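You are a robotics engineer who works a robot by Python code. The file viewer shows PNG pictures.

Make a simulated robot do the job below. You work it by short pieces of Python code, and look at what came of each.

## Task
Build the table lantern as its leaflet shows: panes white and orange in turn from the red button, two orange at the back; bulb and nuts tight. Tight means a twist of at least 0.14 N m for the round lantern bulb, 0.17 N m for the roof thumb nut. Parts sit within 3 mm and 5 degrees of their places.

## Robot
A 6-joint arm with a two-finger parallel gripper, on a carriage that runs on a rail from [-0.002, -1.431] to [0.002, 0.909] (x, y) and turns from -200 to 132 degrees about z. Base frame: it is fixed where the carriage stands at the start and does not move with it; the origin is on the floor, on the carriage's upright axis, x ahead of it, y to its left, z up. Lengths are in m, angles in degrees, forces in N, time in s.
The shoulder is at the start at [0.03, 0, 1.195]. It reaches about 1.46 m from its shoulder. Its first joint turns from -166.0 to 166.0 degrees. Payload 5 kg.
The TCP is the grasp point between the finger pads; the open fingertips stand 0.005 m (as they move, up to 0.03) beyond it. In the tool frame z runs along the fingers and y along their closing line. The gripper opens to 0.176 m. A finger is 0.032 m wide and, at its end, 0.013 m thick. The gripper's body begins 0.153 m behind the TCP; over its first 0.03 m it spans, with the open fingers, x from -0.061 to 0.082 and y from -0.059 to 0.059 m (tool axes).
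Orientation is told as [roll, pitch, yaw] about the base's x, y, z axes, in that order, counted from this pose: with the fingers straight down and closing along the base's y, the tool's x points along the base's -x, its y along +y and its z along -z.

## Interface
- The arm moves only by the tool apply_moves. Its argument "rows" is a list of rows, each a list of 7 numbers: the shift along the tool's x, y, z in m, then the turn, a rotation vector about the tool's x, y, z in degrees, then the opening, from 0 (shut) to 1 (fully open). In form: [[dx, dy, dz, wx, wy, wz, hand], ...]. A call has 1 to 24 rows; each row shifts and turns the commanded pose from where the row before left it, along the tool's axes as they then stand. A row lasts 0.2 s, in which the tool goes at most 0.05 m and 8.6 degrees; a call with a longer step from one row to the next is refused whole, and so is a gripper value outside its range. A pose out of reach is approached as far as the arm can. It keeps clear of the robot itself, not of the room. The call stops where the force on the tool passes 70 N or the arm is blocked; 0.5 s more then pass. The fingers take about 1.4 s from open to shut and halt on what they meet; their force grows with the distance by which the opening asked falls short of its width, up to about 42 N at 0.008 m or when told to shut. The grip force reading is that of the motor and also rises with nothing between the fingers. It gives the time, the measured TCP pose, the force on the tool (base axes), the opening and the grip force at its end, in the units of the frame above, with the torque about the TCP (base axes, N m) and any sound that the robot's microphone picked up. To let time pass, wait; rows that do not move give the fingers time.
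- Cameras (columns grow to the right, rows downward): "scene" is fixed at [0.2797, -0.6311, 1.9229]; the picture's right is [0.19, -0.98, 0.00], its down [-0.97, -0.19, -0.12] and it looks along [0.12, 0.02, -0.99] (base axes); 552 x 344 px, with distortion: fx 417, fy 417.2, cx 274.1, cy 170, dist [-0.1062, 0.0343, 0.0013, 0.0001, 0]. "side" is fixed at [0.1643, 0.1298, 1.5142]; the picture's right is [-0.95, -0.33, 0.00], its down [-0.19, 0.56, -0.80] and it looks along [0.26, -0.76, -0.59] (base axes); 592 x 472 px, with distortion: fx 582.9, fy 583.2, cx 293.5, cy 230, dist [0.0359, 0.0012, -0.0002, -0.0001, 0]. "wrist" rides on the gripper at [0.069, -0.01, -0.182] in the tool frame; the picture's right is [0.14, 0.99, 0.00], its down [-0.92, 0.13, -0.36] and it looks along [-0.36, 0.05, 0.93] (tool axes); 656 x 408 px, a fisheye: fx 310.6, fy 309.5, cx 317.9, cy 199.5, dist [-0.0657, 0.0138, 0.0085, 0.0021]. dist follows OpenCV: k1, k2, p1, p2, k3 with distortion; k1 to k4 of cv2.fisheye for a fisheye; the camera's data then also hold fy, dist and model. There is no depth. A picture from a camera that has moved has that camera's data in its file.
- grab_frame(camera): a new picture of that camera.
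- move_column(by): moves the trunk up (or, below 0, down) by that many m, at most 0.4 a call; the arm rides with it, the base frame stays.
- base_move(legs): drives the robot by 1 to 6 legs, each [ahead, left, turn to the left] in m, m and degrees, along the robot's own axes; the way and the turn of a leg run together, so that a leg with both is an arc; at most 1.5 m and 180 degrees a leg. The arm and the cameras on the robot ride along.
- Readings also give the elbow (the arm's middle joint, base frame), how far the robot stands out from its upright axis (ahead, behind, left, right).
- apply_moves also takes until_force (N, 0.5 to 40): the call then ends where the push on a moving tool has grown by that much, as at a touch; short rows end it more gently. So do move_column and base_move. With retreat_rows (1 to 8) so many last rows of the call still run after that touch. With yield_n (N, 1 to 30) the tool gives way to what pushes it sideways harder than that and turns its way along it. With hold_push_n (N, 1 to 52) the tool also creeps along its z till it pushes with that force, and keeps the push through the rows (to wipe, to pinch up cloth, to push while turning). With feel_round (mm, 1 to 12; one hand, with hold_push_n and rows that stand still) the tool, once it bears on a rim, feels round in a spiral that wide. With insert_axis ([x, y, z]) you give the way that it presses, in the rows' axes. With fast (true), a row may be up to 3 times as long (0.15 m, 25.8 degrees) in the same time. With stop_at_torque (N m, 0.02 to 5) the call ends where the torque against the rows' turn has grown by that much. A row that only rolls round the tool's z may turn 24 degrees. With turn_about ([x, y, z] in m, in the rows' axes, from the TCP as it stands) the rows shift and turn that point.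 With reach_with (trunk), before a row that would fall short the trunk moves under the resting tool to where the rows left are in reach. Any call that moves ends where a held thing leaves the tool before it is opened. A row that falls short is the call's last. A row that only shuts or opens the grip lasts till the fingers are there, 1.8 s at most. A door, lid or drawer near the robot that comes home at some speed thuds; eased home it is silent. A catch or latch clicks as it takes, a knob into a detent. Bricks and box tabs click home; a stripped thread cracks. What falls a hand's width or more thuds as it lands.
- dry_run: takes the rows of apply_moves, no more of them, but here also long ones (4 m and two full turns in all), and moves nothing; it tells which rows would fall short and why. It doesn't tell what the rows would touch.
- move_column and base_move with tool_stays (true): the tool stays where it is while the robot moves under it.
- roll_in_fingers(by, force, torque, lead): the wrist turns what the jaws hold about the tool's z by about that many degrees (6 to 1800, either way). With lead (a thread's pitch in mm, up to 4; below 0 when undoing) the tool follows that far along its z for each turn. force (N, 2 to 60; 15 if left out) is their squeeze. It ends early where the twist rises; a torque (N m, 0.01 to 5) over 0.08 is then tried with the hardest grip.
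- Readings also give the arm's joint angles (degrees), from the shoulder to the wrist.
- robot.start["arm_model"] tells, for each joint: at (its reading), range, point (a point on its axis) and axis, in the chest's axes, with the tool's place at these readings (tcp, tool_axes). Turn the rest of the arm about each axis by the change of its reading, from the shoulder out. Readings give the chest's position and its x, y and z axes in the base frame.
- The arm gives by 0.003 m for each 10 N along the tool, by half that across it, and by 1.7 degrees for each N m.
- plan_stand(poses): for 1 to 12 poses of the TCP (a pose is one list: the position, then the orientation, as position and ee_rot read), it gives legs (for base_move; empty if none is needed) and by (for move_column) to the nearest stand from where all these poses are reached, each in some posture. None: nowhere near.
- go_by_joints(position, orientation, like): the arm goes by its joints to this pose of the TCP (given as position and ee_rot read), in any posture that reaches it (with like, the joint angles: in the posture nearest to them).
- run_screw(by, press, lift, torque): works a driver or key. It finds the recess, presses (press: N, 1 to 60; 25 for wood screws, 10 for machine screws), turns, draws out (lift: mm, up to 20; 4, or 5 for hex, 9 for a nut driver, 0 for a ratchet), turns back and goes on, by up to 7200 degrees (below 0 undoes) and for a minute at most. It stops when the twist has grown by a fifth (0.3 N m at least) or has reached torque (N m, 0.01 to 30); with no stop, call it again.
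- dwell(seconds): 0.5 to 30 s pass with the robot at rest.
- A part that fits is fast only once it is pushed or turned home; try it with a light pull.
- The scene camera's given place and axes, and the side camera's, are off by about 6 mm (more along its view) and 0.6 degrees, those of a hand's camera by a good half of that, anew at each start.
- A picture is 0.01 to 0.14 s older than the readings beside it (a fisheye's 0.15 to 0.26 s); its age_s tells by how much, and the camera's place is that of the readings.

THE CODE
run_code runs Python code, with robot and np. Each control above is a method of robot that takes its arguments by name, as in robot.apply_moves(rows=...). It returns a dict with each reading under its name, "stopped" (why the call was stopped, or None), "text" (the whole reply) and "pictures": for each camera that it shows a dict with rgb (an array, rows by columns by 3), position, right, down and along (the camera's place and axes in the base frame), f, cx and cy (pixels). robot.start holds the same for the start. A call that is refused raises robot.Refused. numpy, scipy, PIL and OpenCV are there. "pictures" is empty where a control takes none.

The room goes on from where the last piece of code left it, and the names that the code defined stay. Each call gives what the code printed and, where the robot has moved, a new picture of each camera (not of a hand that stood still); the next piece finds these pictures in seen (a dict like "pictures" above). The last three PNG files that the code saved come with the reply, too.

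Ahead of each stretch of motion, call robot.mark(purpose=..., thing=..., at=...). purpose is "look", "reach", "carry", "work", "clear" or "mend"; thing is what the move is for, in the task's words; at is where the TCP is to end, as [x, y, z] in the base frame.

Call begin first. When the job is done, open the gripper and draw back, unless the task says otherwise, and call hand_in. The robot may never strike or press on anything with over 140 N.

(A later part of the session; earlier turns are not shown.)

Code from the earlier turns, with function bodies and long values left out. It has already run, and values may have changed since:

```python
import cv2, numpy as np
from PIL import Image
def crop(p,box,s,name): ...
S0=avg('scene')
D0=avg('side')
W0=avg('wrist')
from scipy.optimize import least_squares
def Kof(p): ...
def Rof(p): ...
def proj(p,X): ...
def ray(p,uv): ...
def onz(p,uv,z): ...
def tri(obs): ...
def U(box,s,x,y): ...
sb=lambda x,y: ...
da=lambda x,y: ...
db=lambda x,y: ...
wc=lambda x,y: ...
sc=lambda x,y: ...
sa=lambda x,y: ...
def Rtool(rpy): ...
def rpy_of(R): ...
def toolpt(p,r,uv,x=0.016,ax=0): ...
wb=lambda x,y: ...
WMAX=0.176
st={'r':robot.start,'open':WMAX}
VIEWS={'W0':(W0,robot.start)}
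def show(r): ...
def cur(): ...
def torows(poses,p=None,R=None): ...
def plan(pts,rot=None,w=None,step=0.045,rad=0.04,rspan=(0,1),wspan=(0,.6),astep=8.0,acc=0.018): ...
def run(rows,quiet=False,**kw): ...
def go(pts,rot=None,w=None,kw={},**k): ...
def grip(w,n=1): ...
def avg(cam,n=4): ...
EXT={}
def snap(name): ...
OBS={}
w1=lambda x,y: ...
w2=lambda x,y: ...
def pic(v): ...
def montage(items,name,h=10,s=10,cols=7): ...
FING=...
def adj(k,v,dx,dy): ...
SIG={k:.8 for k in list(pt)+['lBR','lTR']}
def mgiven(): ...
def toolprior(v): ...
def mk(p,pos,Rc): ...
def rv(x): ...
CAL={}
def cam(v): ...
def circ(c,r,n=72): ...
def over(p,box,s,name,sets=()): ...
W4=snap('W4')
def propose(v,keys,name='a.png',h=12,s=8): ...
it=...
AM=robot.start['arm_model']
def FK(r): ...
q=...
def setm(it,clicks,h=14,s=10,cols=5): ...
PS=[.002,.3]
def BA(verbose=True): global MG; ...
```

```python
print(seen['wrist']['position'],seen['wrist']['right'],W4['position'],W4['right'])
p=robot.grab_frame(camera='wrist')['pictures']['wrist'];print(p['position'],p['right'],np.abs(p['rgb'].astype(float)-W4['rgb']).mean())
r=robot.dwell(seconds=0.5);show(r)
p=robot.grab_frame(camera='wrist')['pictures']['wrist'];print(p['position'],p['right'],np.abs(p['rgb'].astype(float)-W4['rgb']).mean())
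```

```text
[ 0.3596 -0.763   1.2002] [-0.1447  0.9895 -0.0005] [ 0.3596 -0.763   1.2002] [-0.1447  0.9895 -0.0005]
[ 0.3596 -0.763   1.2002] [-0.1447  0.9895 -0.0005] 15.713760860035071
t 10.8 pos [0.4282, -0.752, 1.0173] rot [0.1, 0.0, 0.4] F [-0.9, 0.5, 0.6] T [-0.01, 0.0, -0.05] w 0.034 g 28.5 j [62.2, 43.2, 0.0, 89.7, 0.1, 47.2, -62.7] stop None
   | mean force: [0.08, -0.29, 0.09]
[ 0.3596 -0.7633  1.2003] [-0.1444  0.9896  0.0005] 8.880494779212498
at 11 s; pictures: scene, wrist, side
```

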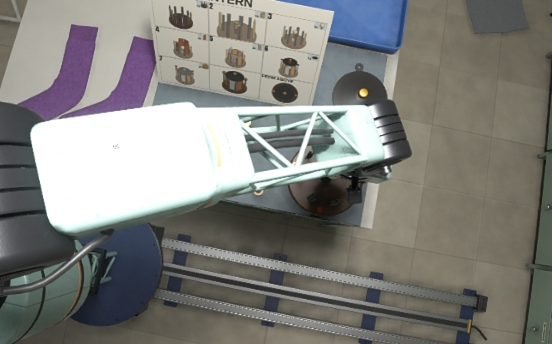

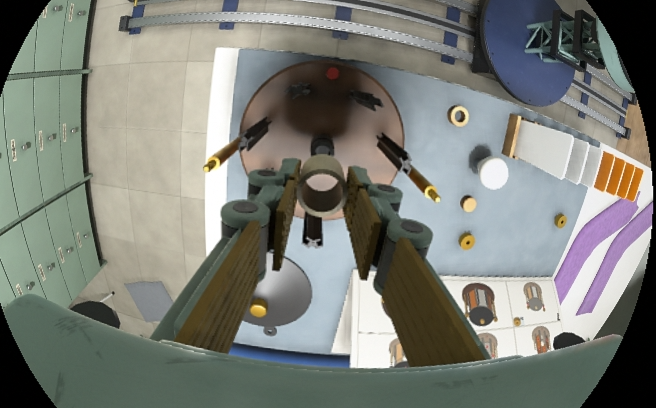

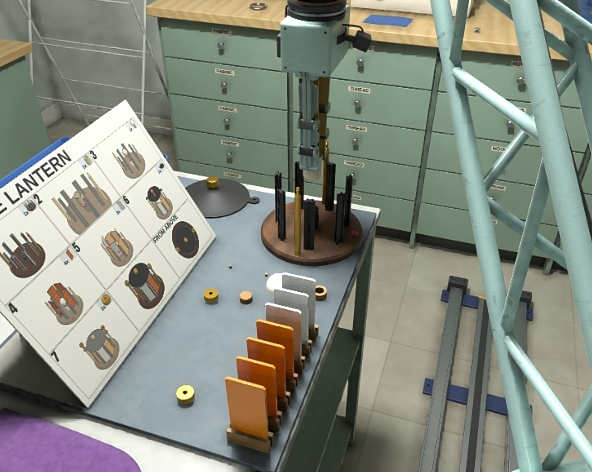

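```python
def snap(name,wait=True):
    if wait:
        r=robot.dwell(seconds=0.5);st['r']=r
    p=avg('wrist',3);VIEWS[name]=(p,st['r']);EXT[name]=(avg('scene',1),avg('side',2))
    q,R=cur();print(name,'pose',q,st['r']['ee_rot'],'Fmean',st['r'].get('mean force'),'cam in tool',R.T@(p['position']-q))
    return p
st['r']=r
W5=snap('W5',False)
LOOSE={'W1','W2','W3','W4'}
def BA(verbose=True):
    global MG
    MG=mgiven();tg,Rg=MG
    names=[k for k in OBS if len(OBS[k])>=2];vs=[v for v in VIEWS if any(v in OBS[k] for k in names)];TP={v:toolprior(v) for v in vs}
    X0=np.array([tri([(pic(v),u) for v,u in OBS[k].items()])[0] for k in names]);fv=list(FING)
    n0=18+6*len(vs);n1=n0+3*len(names)
    ps=np.array([.002 if v in LOOSE else .0004 for v in vs])[:,None];pa=np.radians([.3 if v in LOOSE else .07 for v in vs])[:,None]
    x0=np.r_[np.zeros(n0),X0.ravel(),0,.016,.019,.015,.05,.019,.017,.098,[.005 if v=='W0' else .028 for v in fv]]
    def cams(x):
        C={'S':mk(S0,S0['position']+x[0:3],rv(x[3:6])@Rof(S0).T),'D':mk(D0,D0['position']+x[6:9],rv(x[9:12])@Rof(D0).T)}
        tm=tg+x[12:15];Rm=rv(x[15:18])@Rg;T={}
        for i,v in enumerate(vs):
            y=x[18+6*i:24+6*i];q=TP[v][0]+y[:3];R=rv(y[3:])@TP[v][1];C[v]=mk(VIEWS[v][0],q+R@tm,R@Rm);T[v]=(q,R)
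        return C,tm,Rm,T
    IDX={v:([i for i,k in enumerate(names) if v in OBS[k]]) for v in ['S','D']+vs}
    UV={v:np.array([OBS[names[i]][v] for i in IDX[v]]) for v in IDX};SG={v:np.array([SIG.get(names[i],.3) for i in IDX[v]])[:,None] for v in IDX}
    def res(x,parts=False):
        C,tm,Rm,T=cams(x);X=x[n0:n1].reshape(-1,3);d=np.radians
        r=[x[0:3]/.006,x[3:6]/d(.6),x[6:9]/.006,x[9:12]/d(.6),x[12:15]/.0035,x[15:18]/d(.35)]
        y=x[18:n0].reshape(-1,6);r+=[(y[:,:3]/ps).ravel(),(y[:,3:]/pa).ravel()]
        o=[((proj(C[v],X[IDX[v]])-UV[v])/SG[v]).ravel() for v in IDX]
        g=x[n1:];ct=mk(W0,tm,Rm);f=[]
        for i,v in enumerate(fv):
            h=VIEWS[v][1]['gripper_width']/2;z=g[8+i]
            for k,(a,b,c) in {'tip':(g[1],h+g[0],z),'k1':(g[2],h+g[3],z-g[4]),'k2':(g[5],h+g[6],z-g[7])}.items():
                if k in FING[v]: f.append(((proj(ct,[[a,-b,c],[a,b,c]])-np.array(FING[v][k]))/.5).ravel())
        r.append(np.array([g[0]/.0005,(g[1]-.016)/.001,(g[8]-.005)/.001]))
        if parts: return np.concatenate(o),np.concatenate(f)
        return np.concatenate(r+o+f)
    s=least_squares(res,x0,x_scale=.001,loss='soft_l1',f_scale=2,max_nfev=40);x=s.x
    C,tm,Rm,T=cams(x);sd=np.sqrt(np.diag(np.linalg.inv(s.jac.T@s.jac)))
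    CAL.update(C=C,tm=tm,Rm=Rm,T=T,X=dict(zip(names,x[n0:n1].reshape(-1,3))),g=x[n1:])
    o,f=res(x,True);print('rms',o.std(),f.std(),'tm',tm,'sd',sd[12:15],'dR',np.degrees(x[15:18]),'\nfing',x[n1:])
    for v in vs: print(v,'true-read',T[v][0]-VIEWS[v][1]['position'],np.round(rpy_of(T[v][1])-VIEWS[v][1]['ee_rot'],2))
    if verbose:
        for i,k in enumerate(names): print(k,CAL['X'][k],'sd',sd[n0+3*i:n0+3*i+3],{v:np.round(proj(C[v],CAL['X'][k])[0]-u,1).tolist() for v,u in OBS[k].items() if np.abs(proj(C[v],CAL['X'][k])[0]-u).max()>.6})
it=propose('W5',['button','rodL','rodR','disc','ring','nutA','nutB','lBR'])
montage(it,'a.png',h=14,s=10,cols=5)
def over(p,box,s,name,sets=(),gam=1):
    x0,y0,x1,y1=box
    im=(255*(p['rgb'][y0:y1,x0:x1]/255.)**gam).astype(np.uint8)
    c=cv2.resize(im,None,fx=s,fy=s,interpolation=cv2.INTER_CUBIC)
    cols=[(0,255,0),(255,0,255),(0,255,255),(255,0,0)]
    for i,X in enumerate(sets):
        for u in (proj(p,X)-[x0,y0]+.5)*s-.5: cv2.circle(c,(int(round(u[0])),int(round(u[1]))),1,cols[i%4],-1)
    Image.fromarray(c).save(name)
q,R=cur()
over(cam('W5'),(280,120,370,230),10,'b.png',[circ(CAL['X']['socket'],.012),circ([q[0],q[1],q[2]-.0103],.017),circ([q[0],q[1],q[2]-.0503],.017)],gam=.6)
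```

```text
W5 pose [ 0.4282 -0.752   1.0173] [0.1, 0.0, 0.4] Fmean [0.08, -0.29, 0.09] cam in tool [ 0.0687 -0.0105 -0.183 ]
at 11 s; pictures: a.png, b.png
```

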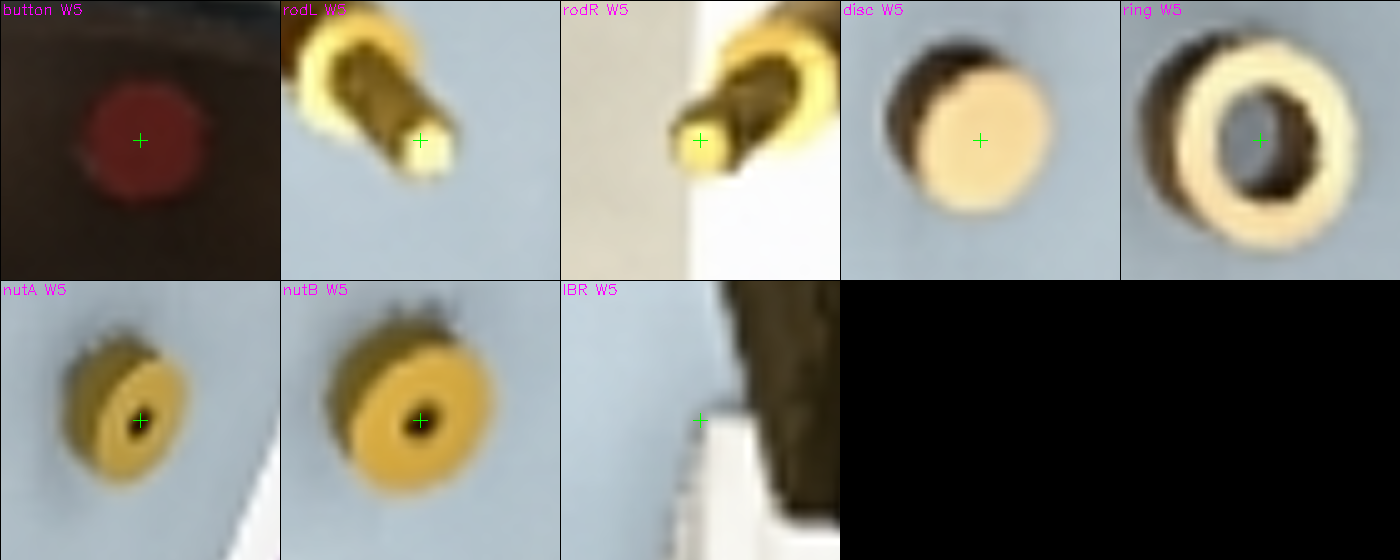

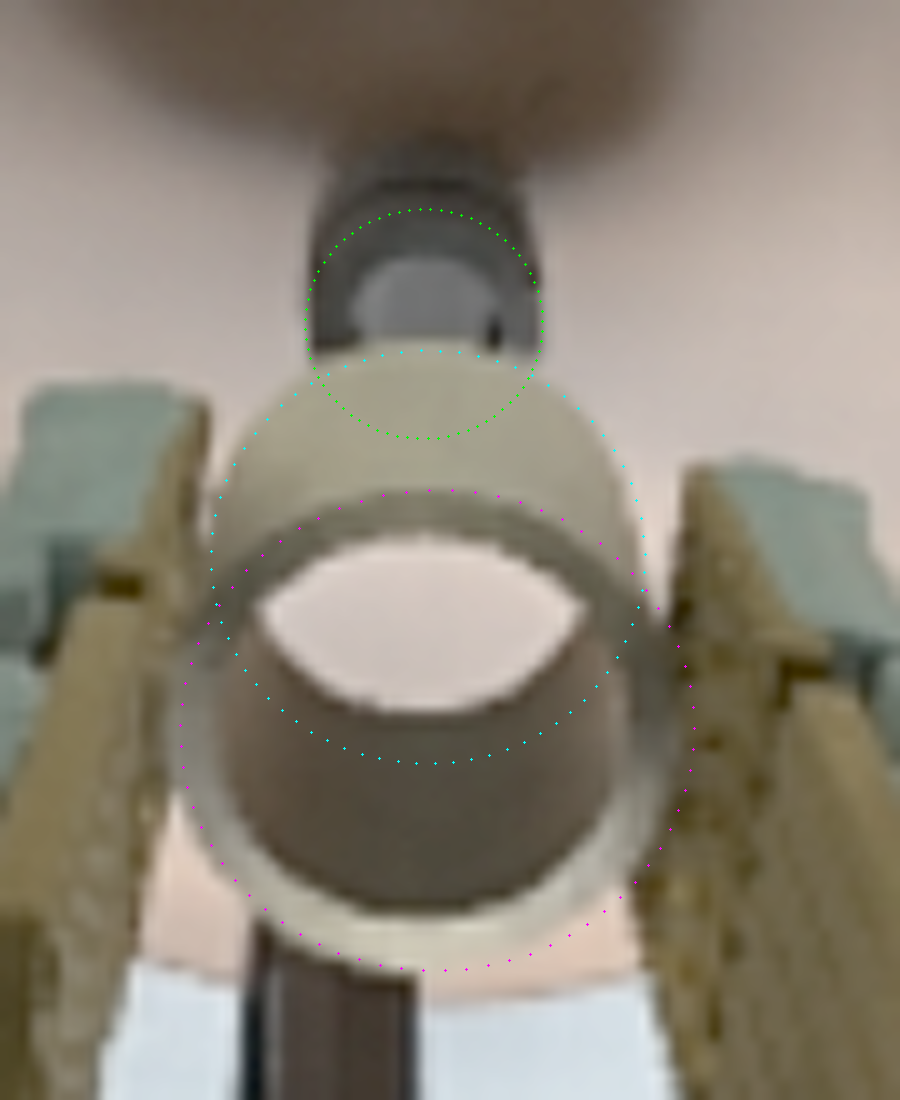

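```python
setm(it,[(144,141),(427,150),(702,146),(985,140),(1268,144),(141,423),(421,420),(703,414)])
BA()
c=(CAL['X']['rodL']+CAL['X']['rodR'])/2;print(c)
tgt=np.array([c[0],c[1]+.0005])
go([[*tgt,0.975],[*tgt,0.950]],rot=0,rad=.02,acc=0.008)
W6=snap('W6')
q,R=cur()
over(cam('W6'),(280,120,370,230),10,'b.png',[circ(CAL['X']['socket'],.012),circ([q[0],q[1],q[2]-.0103],.017),circ([q[0],q[1],q[2]-.0503],.017)],gam=.6)
```

```text
rms 0.4591829573652626 0.6593654783829918 tm [ 0.07   -0.0123 -0.182 ] sd [0.0011 0.0004 0.0013] dR [-0.1242 -0.2021  0.3486] 
fing [0.0007 0.016  0.0172 0.0187 0.0445 0.0174 0.0195 0.0953 0.005  0.0307]
W0 true-read [-0.0003  0.0007  0.0002] [ 0.05 -0.01 -0.05]
W1 true-read [-0.0008  0.0011  0.0002] [-0.25  0.08  0.04]
W2 true-read [-0.0001  0.0012 -0.0007] [ 0.01  0.24 -0.01]
W3 true-read [-0.0001  0.0005 -0.001 ] [0.04 0.12 0.02]
W4 true-read [ 0.0006 -0.0009  0.0039] [ 0.37 -0.02 -0.45]
W5 true-read [-0.0001 -0.001  -0.0001] [-0.04 -0.08  0.02]
button [ 0.3428 -0.7513  0.8527] sd [0.0012 0.0005 0.0017] {}
rodL [ 0.4267 -0.6634  0.9905] sd [0.0011 0.0005 0.0015] {'S': [-0.1, -0.9]}
rodR [ 0.4267 -0.839   0.9904] sd [0.0011 0.0005 0.0017] {}
sleeve [ 0.4827 -0.4538  0.8719] sd [0.0013 0.0009 0.0019] {}
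nutB [ 0.5338 -0.5193  0.8431] sd [0.0014 0.0009 0.0019] {}
disc [ 0.4768 -0.5363  0.8406] sd [0.0013 0.0008 0.0018] {}
ring [ 0.3615 -0.5863  0.8419] sd [0.0012 0.0007 0.0017] {}
ball1 [ 0.4669 -0.6064  0.8348] sd [0.0013 0.0007 0.0018] {}
ball2 [ 0.5367 -0.6063  0.8351] sd [0.0014 0.0008 0.0019] {}
nutA [ 0.4799 -0.3203  0.843 ] sd [0.0014 0.0013 0.0019] {}
socket [ 0.4263 -0.7513  0.8918] sd [0.0015 0.0007 0.0021] {}
ear [ 0.5769 -0.8237  0.8345] sd [0.0015 0.0013 0.0022] {}
o1 [ 0.3664 -0.2827  0.9517] sd [0.0017 0.0019 0.0028] {}
o2 [ 0.3662 -0.3161  0.9525] sd [0.0017 0.0019 0.0027] {}
o3 [ 0.3665 -0.3505  0.9519] sd [0.0016 0.0019 0.0027] {}
o4 [ 0.3667 -0.385   0.9518] sd [0.0016 0.0019 0.0027] {}
w1 [ 0.367  -0.4191  0.9515] sd [0.0016 0.0019 0.0026] {}
w2 [ 0.3669 -0.4537  0.951 ] sd [0.0017 0.0019 0.0026] {'S': [0.0, 0.6]}
w3 [ 0.3671 -0.4881  0.9516] sd [0.0017 0.0019 0.0026] {'S': [0.0, 0.7]}
lBR [ 0.6012 -0.6814  0.8318] sd [0.0019 0.001  0.0025] {}
lTR [ 0.7512 -0.6816  1.0942] sd [0.0025 0.002  0.0027] {'S': [0.2, 1.1], 'D': [-0.7, -0.2]}
[ 0.4267 -0.7512  0.9904]
t 12.2 pos [0.4257, -0.751, 0.949] rot [0.0, 0.1, -0.1] F [0.8, -0.2, -0.8] T [0.0, -0.02, 0.01] w 0.034 g 28.6 j [62.2, 46.9, 0.0, 91.7, -0.1, 41.3, -62.0] stop None
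   | joints allow a turn about the tool's z of: [230.0, -110.0]
W6 pose [ 0.4247 -0.7519  0.9492] [0.0, 0.0, -0.1] Fmean [-0.11, -0.4, -0.34] cam in tool [ 0.0668 -0.0091 -0.1841]
at 13 s; pictures: scene, wrist, side, b.png
```

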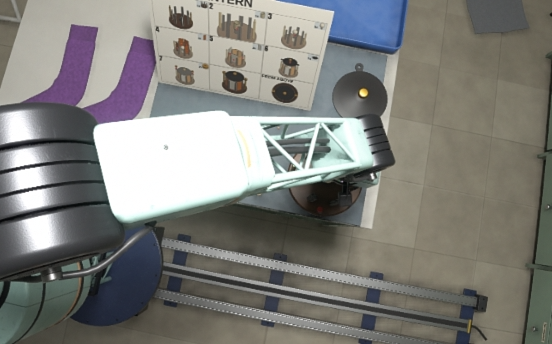

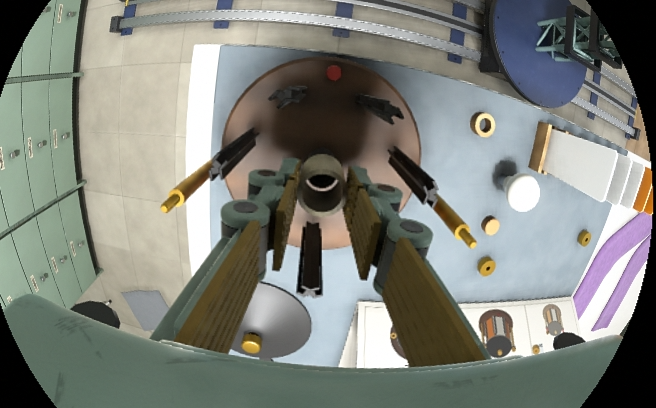

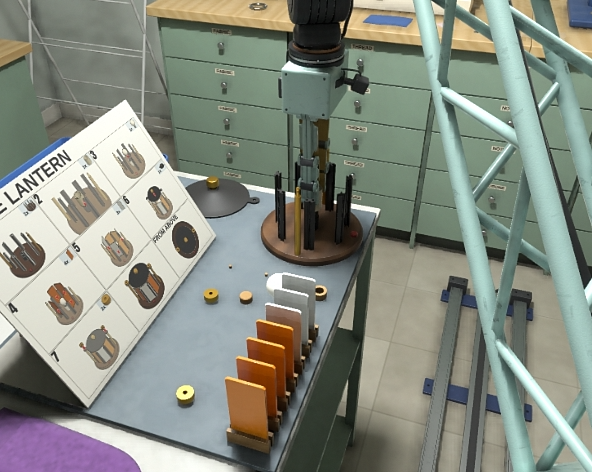

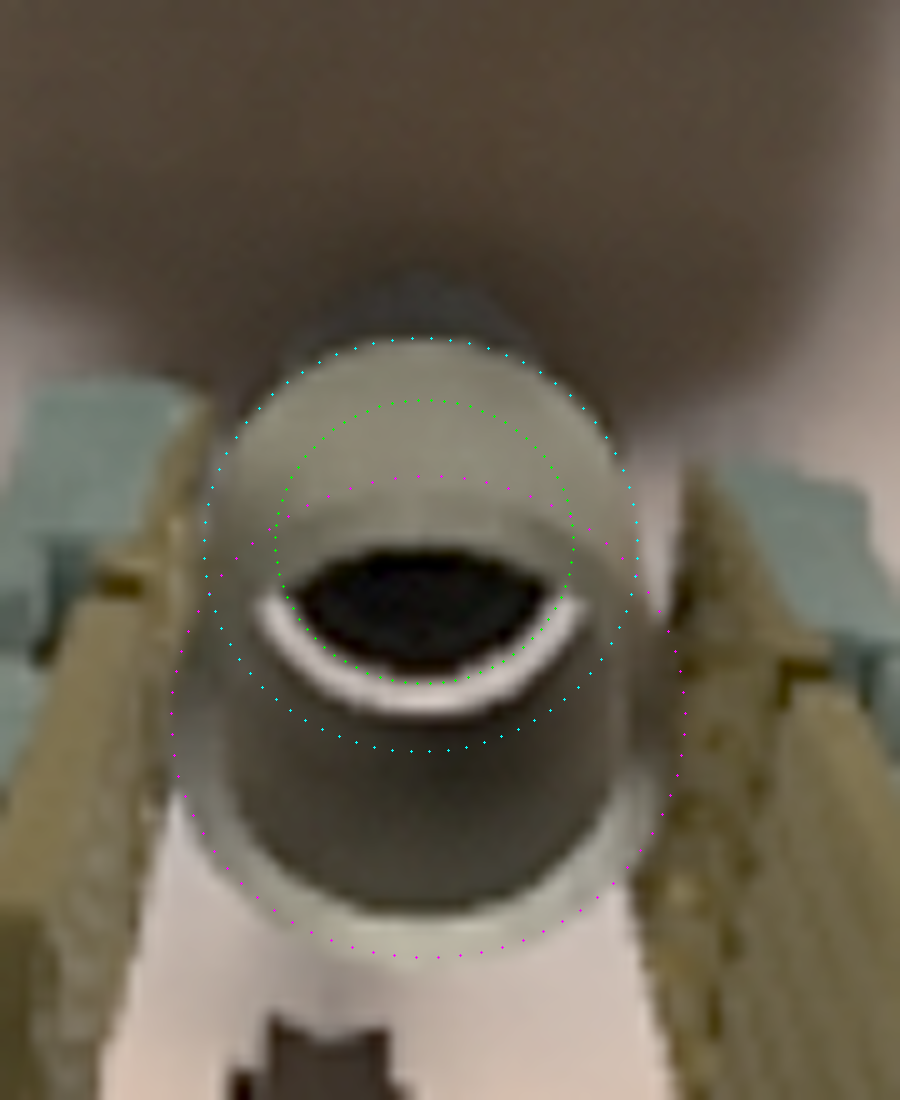

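```python
def rel(steps,w=None,**kw):
    q,R=cur();w=st['open'] if w is None else w
    return run([[*(R.T@np.array(s[:3],float)),*(R.T@np.array(s[3:6] if len(s)>3 else [0,0,0],float)),w/WMAX] for s in steps],**kw)
rel([[.0008,0,-.003]]+[[0,0,-.005]]*8+[[0,0,-.002]]*6,until_force=5)
W7=snap('W7')
over(cam('W7'),(280,120,370,230),10,'b.png',[circ(CAL['X']['socket'],.012)],gam=.6)
```

```text
t 14.5 pos [0.4266, -0.7504, 0.9306] rot [0.0, 0.1, -0.1] F [-0.9, 0.1, 0.0] T [-0.03, 0.02, 0.0] w 0.034 g 28.4 j [62.1, 48.1, 0.0, 92.0, -0.1, 39.9, -61.9] stop stopped in row 6: the force on the tool changed by as much as was asked; the commanded pose now lies on the row's line, as far along as the tool got
   | joints allow a turn about the tool's z of: [230.0, -110.0]
   | stopped in row 6: the force on the tool changed by as much as was asked; the commanded pose now lies on the row's line, as far along as the tool got
W7 pose [ 0.4268 -0.7503  0.9306] [0.0, 0.0, -0.1] Fmean [0.09, -0.28, 0.17] cam in tool [ 0.0675 -0.0091 -0.1818]
at 15 s; pictures: scene, wrist, side, b.png
```

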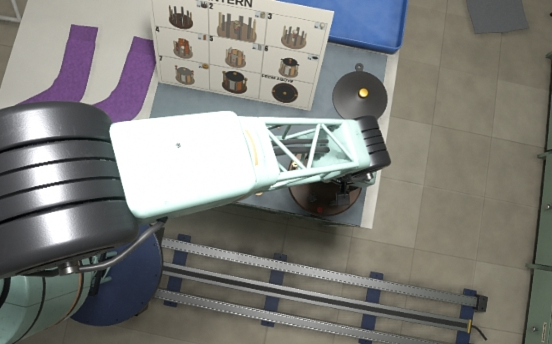

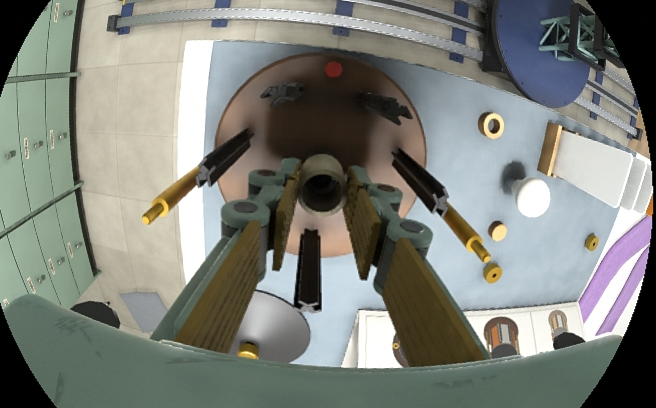

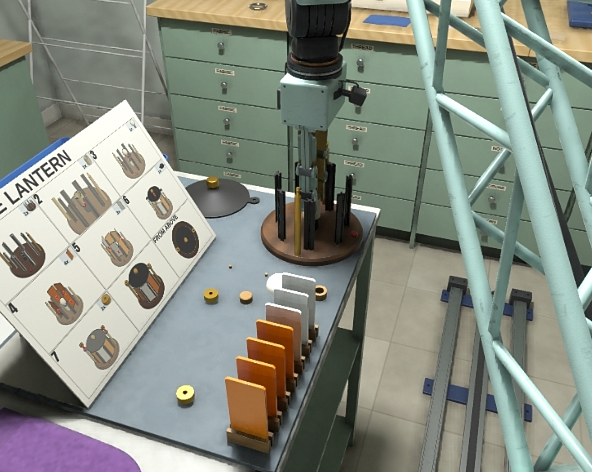

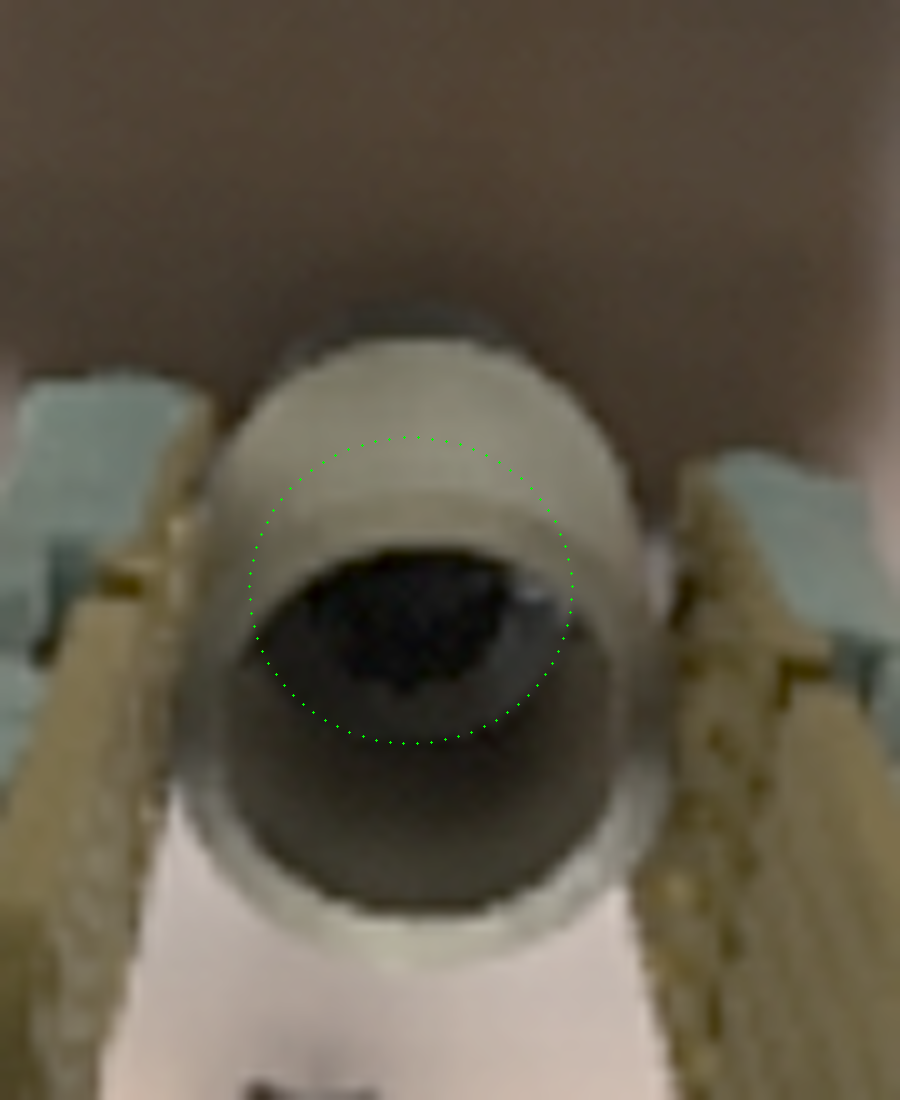

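```python
rel([[-.0002,-.0007,-.002]]+[[0,0,-.005]]*5+[[0,0,-.002]]*5,until_force=7)
W8=snap('W8')
over(cam('W8'),(280,120,370,230),10,'b.png',[circ(CAL['X']['socket'],.012)],gam=.6)
crop(EXT['W8'][1],(260,150,370,270),7,'a.png')
```

```text
t 16.1 pos [0.4278, -0.7515, 0.9297] rot [0.1, 0.1, -0.1] F [0.7, 0.9, 0.3] T [0.03, 0.0, 0.02] w 0.034 g 28.7 j [62.1, 48.3, 0.0, 91.7, -0.1, 40.1, -61.9] stop stopped in row 3: the force on the tool changed by as much as was asked; the commanded pose now lies on the row's line, as far along as the tool got
   | joints allow a turn about the tool's z of: [230.0, -110.0]
   | stopped in row 3: the force on the tool changed by as much as was asked; the commanded pose now lies on the row's line, as far along as the tool got
W8 pose [ 0.4279 -0.7514  0.9297] [0.0, 0.1, -0.1] Fmean [-0.69, 0.27, 0.0] cam in tool [ 0.0674 -0.0102 -0.1819]
at 17 s; pictures: scene, wrist, side, b.png, a.png
```

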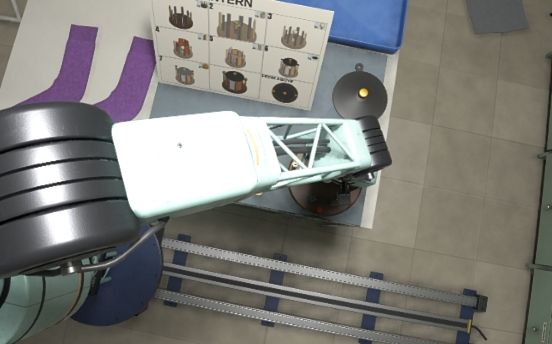

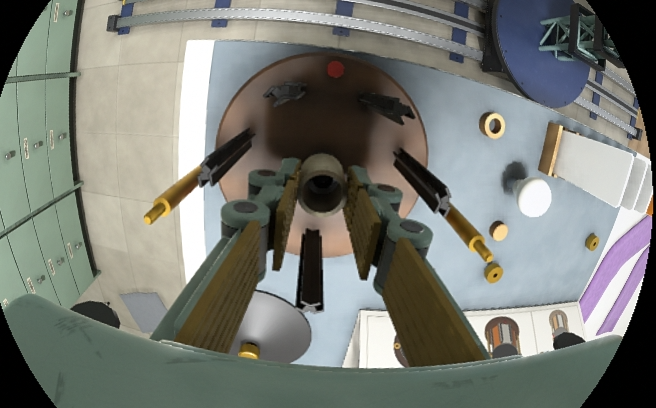

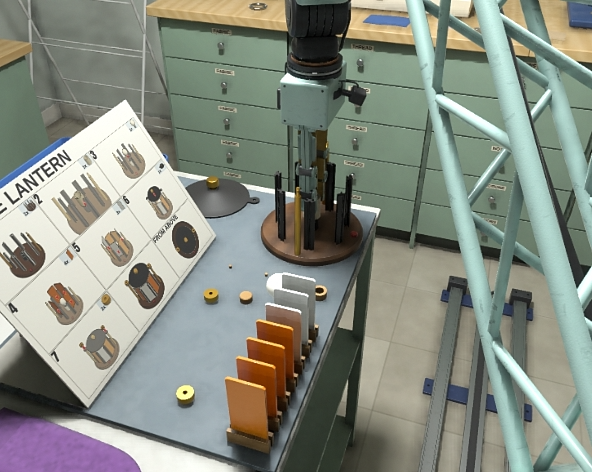

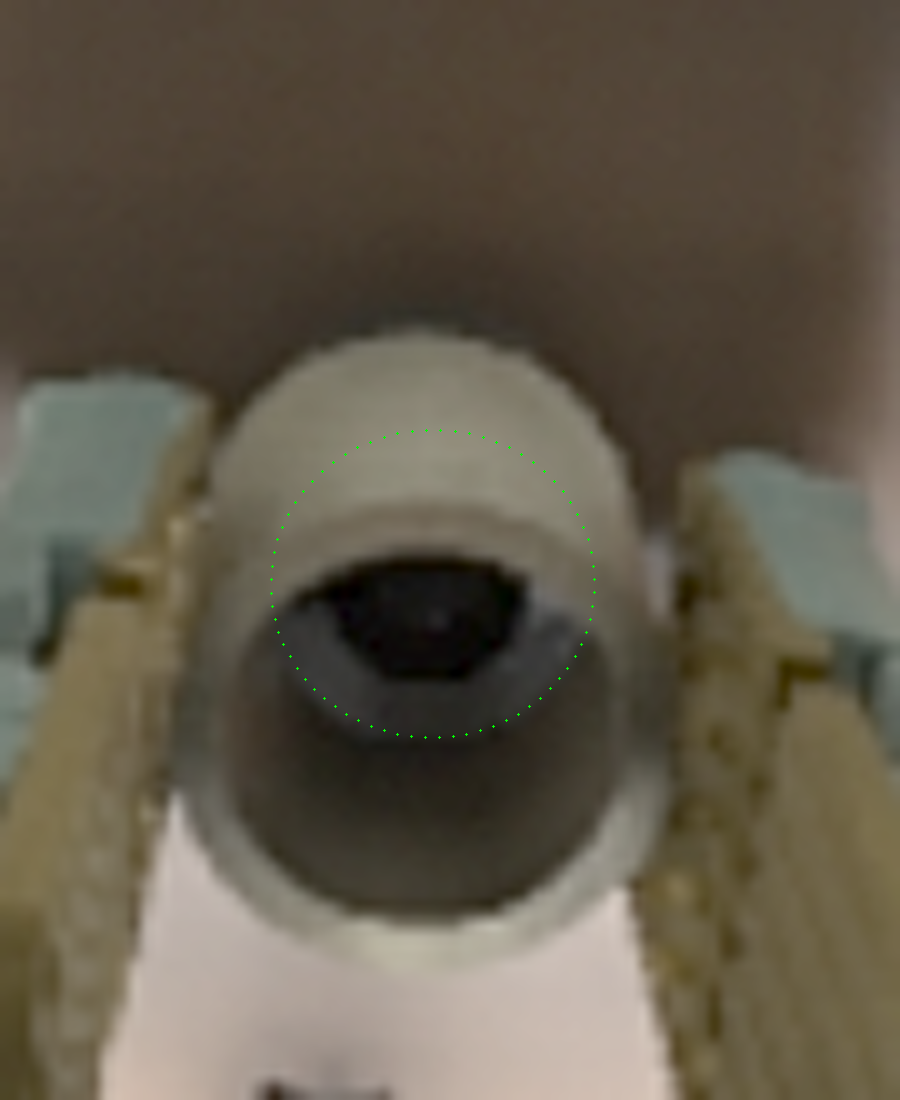

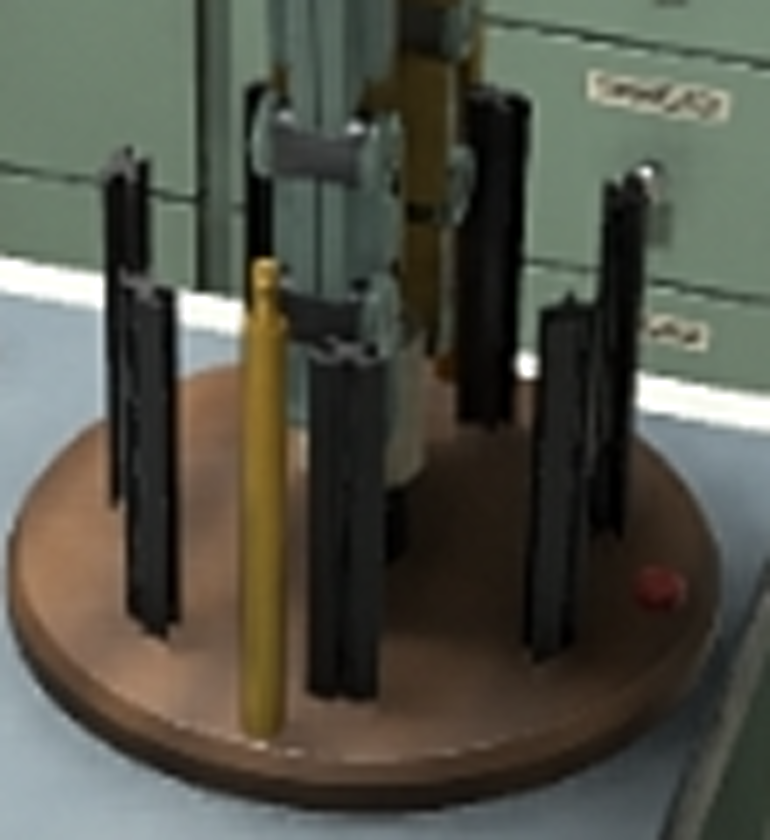

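```python
def gam(p,g):
    q=dict(p);q['rgb']=(255*(p['rgb']/255.)**g).astype(np.uint8);return q
C0=np.array([.4267,-.7512,.872])
it=[(v,gam(cam(v),.5),proj(cam(v),C0)[0]) for v in ['S','D','W0','W4','W5','W2']]
montage(it,'a.png',h=22,s=11,cols=3)
crop(S0,(210,5,275,45),18,'b.png')
crop(D0,(50,165,120,240),14,'c.png')
```

```text
at 17 s; pictures: a.png, b.png, c.png
```

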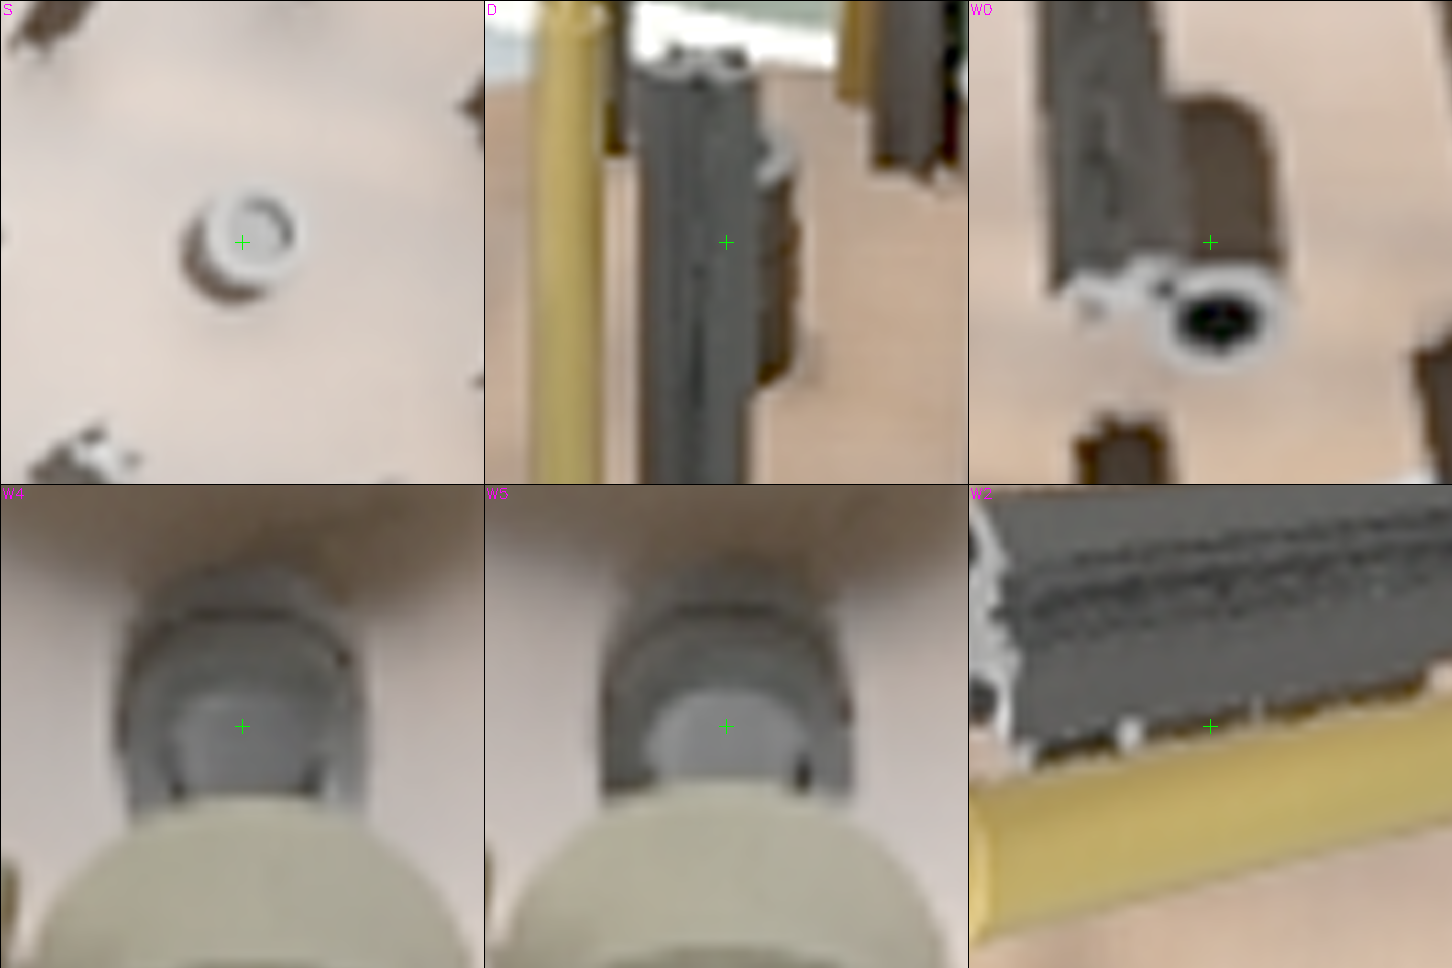

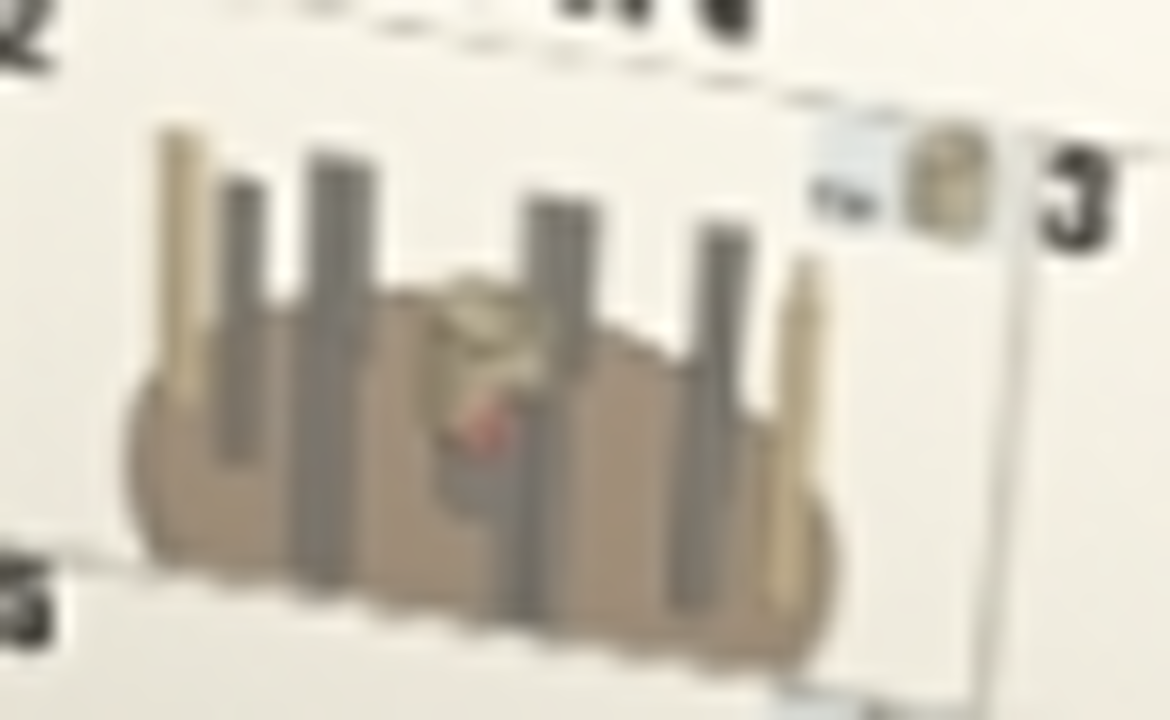

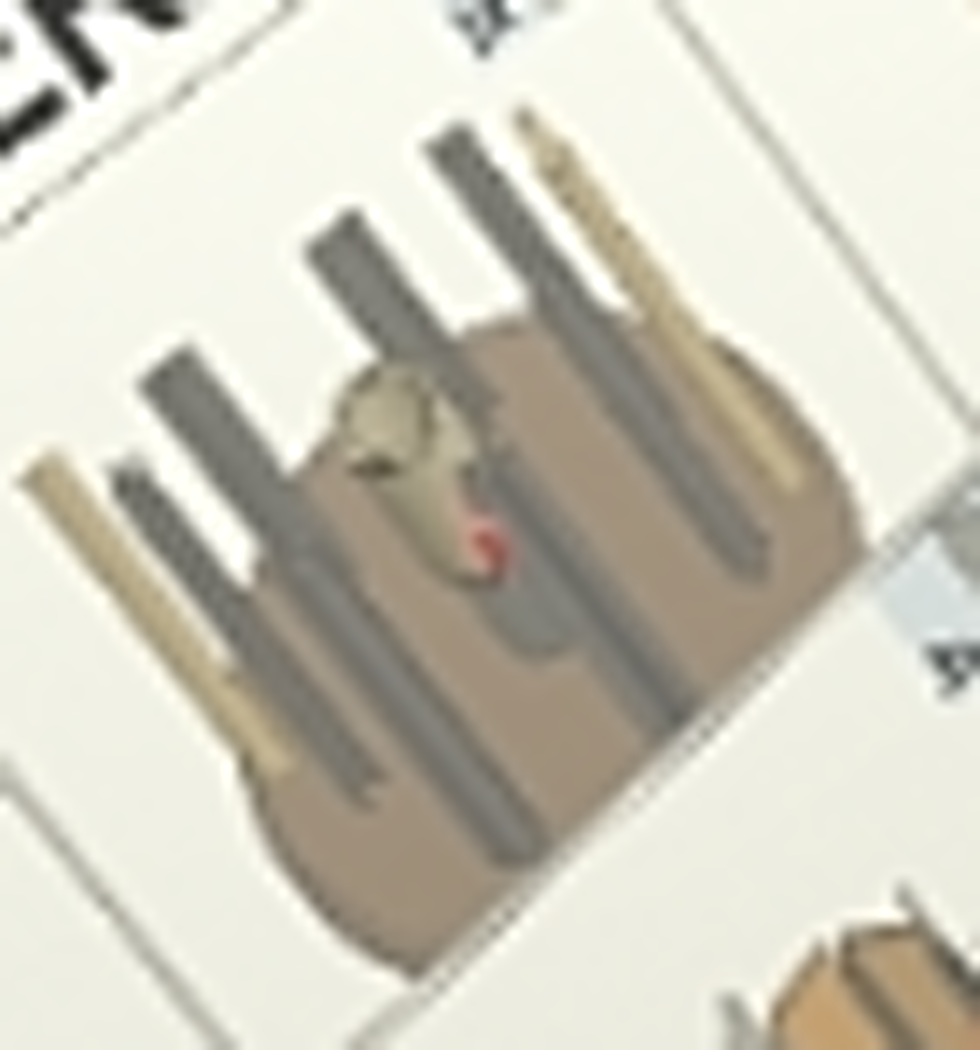

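```python
rel([[-.0011,.0006,0]]+[[0,0,-.002]]*2+[[0,0,-.005]]*4+[[0,0,-.002]]*6,until_force=6)
W9=snap('W9')
over(cam('W9'),(280,120,370,230),10,'b.png',[circ(CAL['X']['socket'],.012)],gam=.6)
crop(EXT['W9'][1],(260,150,370,270),7,'a.png')
```

```text
t 19.4 pos [0.4265, -0.751, 0.9012] rot [0.0, 0.0, -0.1] F [0.3, 0.9, 0.1] T [-0.01, -0.01, 0.07] w 0.034 g 28.4 j [62.2, 49.9, 0.0, 92.2, -0.1, 37.8, -62.0] stop stopped in row 12: the force on the tool changed by as much as was asked; the commanded pose now lies on the row's line, as far along as the tool got
   | joints allow a turn about the tool's z of: [230.0, -110.0]
   | stopped in row 12: the force on the tool changed by as much as was asked; the commanded pose now lies on the row's line, as far along as the tool got
W9 pose [ 0.4264 -0.7509  0.9012] [0.0, 0.0, -0.1] Fmean [-0.58, 0.24, -0.08] cam in tool [ 0.0689 -0.0098 -0.1839]
at 20 s; pictures: scene, wrist, side, b.png, a.png
```

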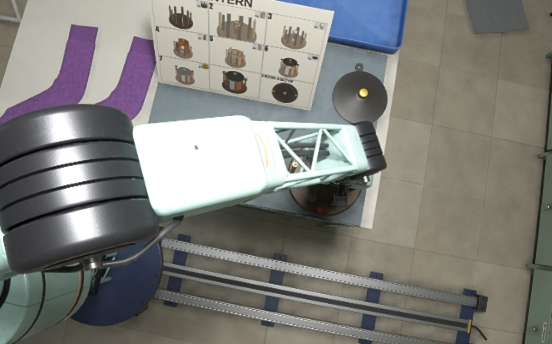

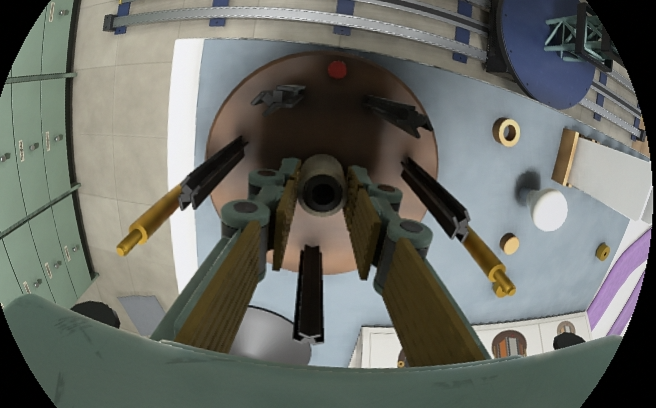

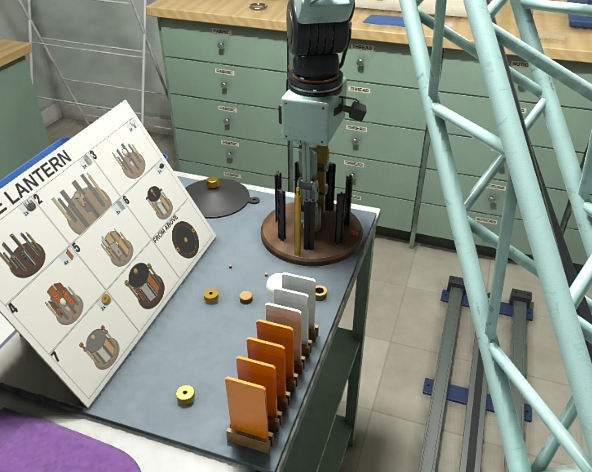

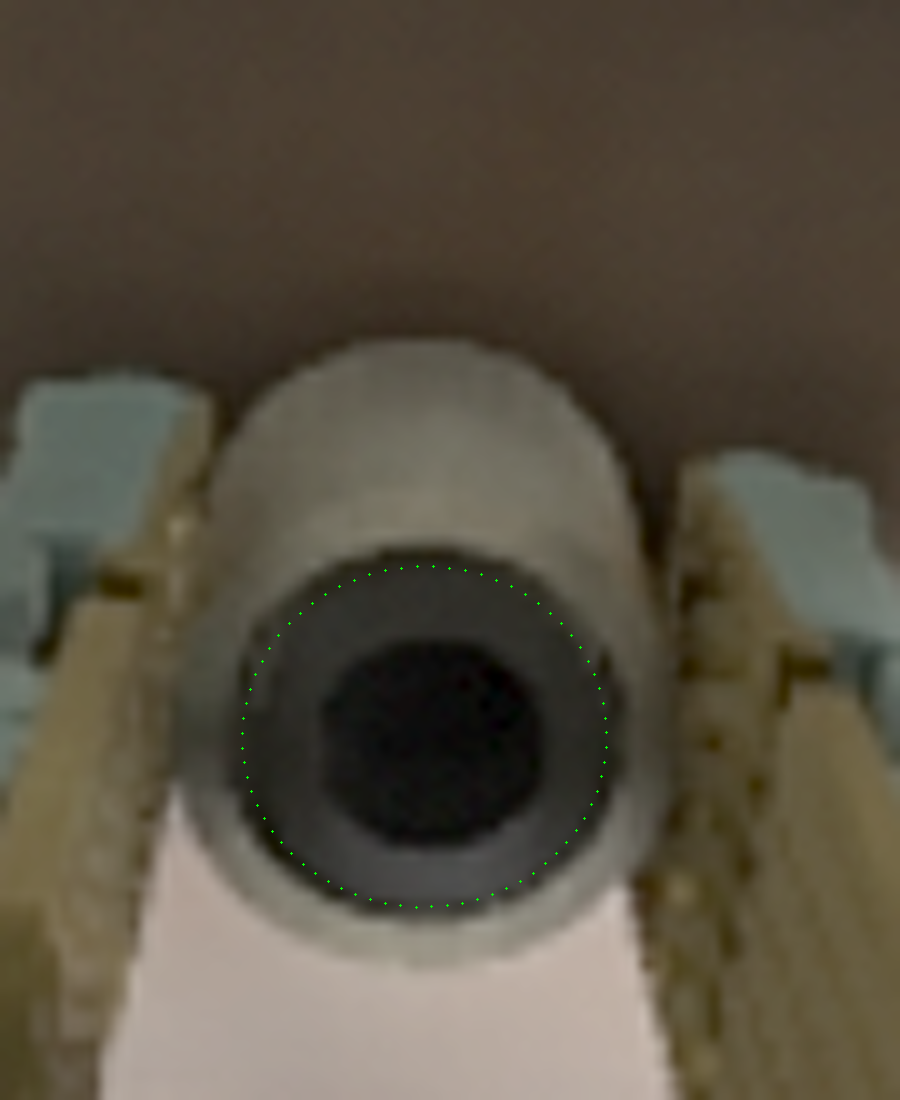

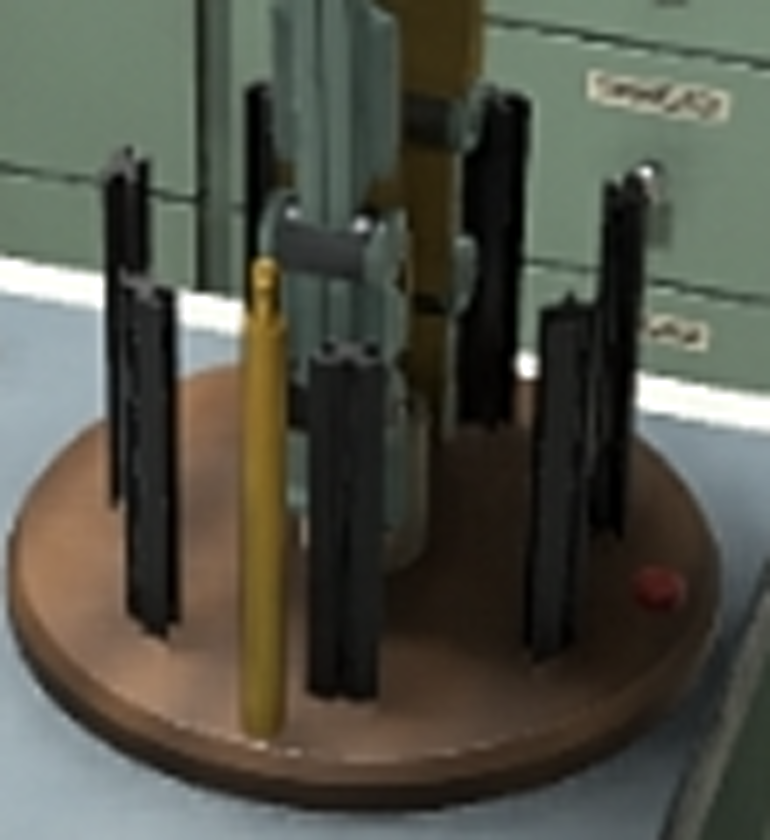

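```python
it=[]
for v in ['W6','W8','W9']: it+=propose(v,['button','rodL','rodR','disc','ring','nutA'])
montage(it,'a.png',h=12,s=10,cols=6)
B0=np.array([.4175,-.539,.865])
it2=[(v,cam(v),proj(cam(v),B0)[0]) for v in ['D','W0','W5','W6','W9','W3']]
montage(it2,'b.png',h=40,s=6,cols=3)
```

```text
at 20 s; pictures: a.png, b.png
```

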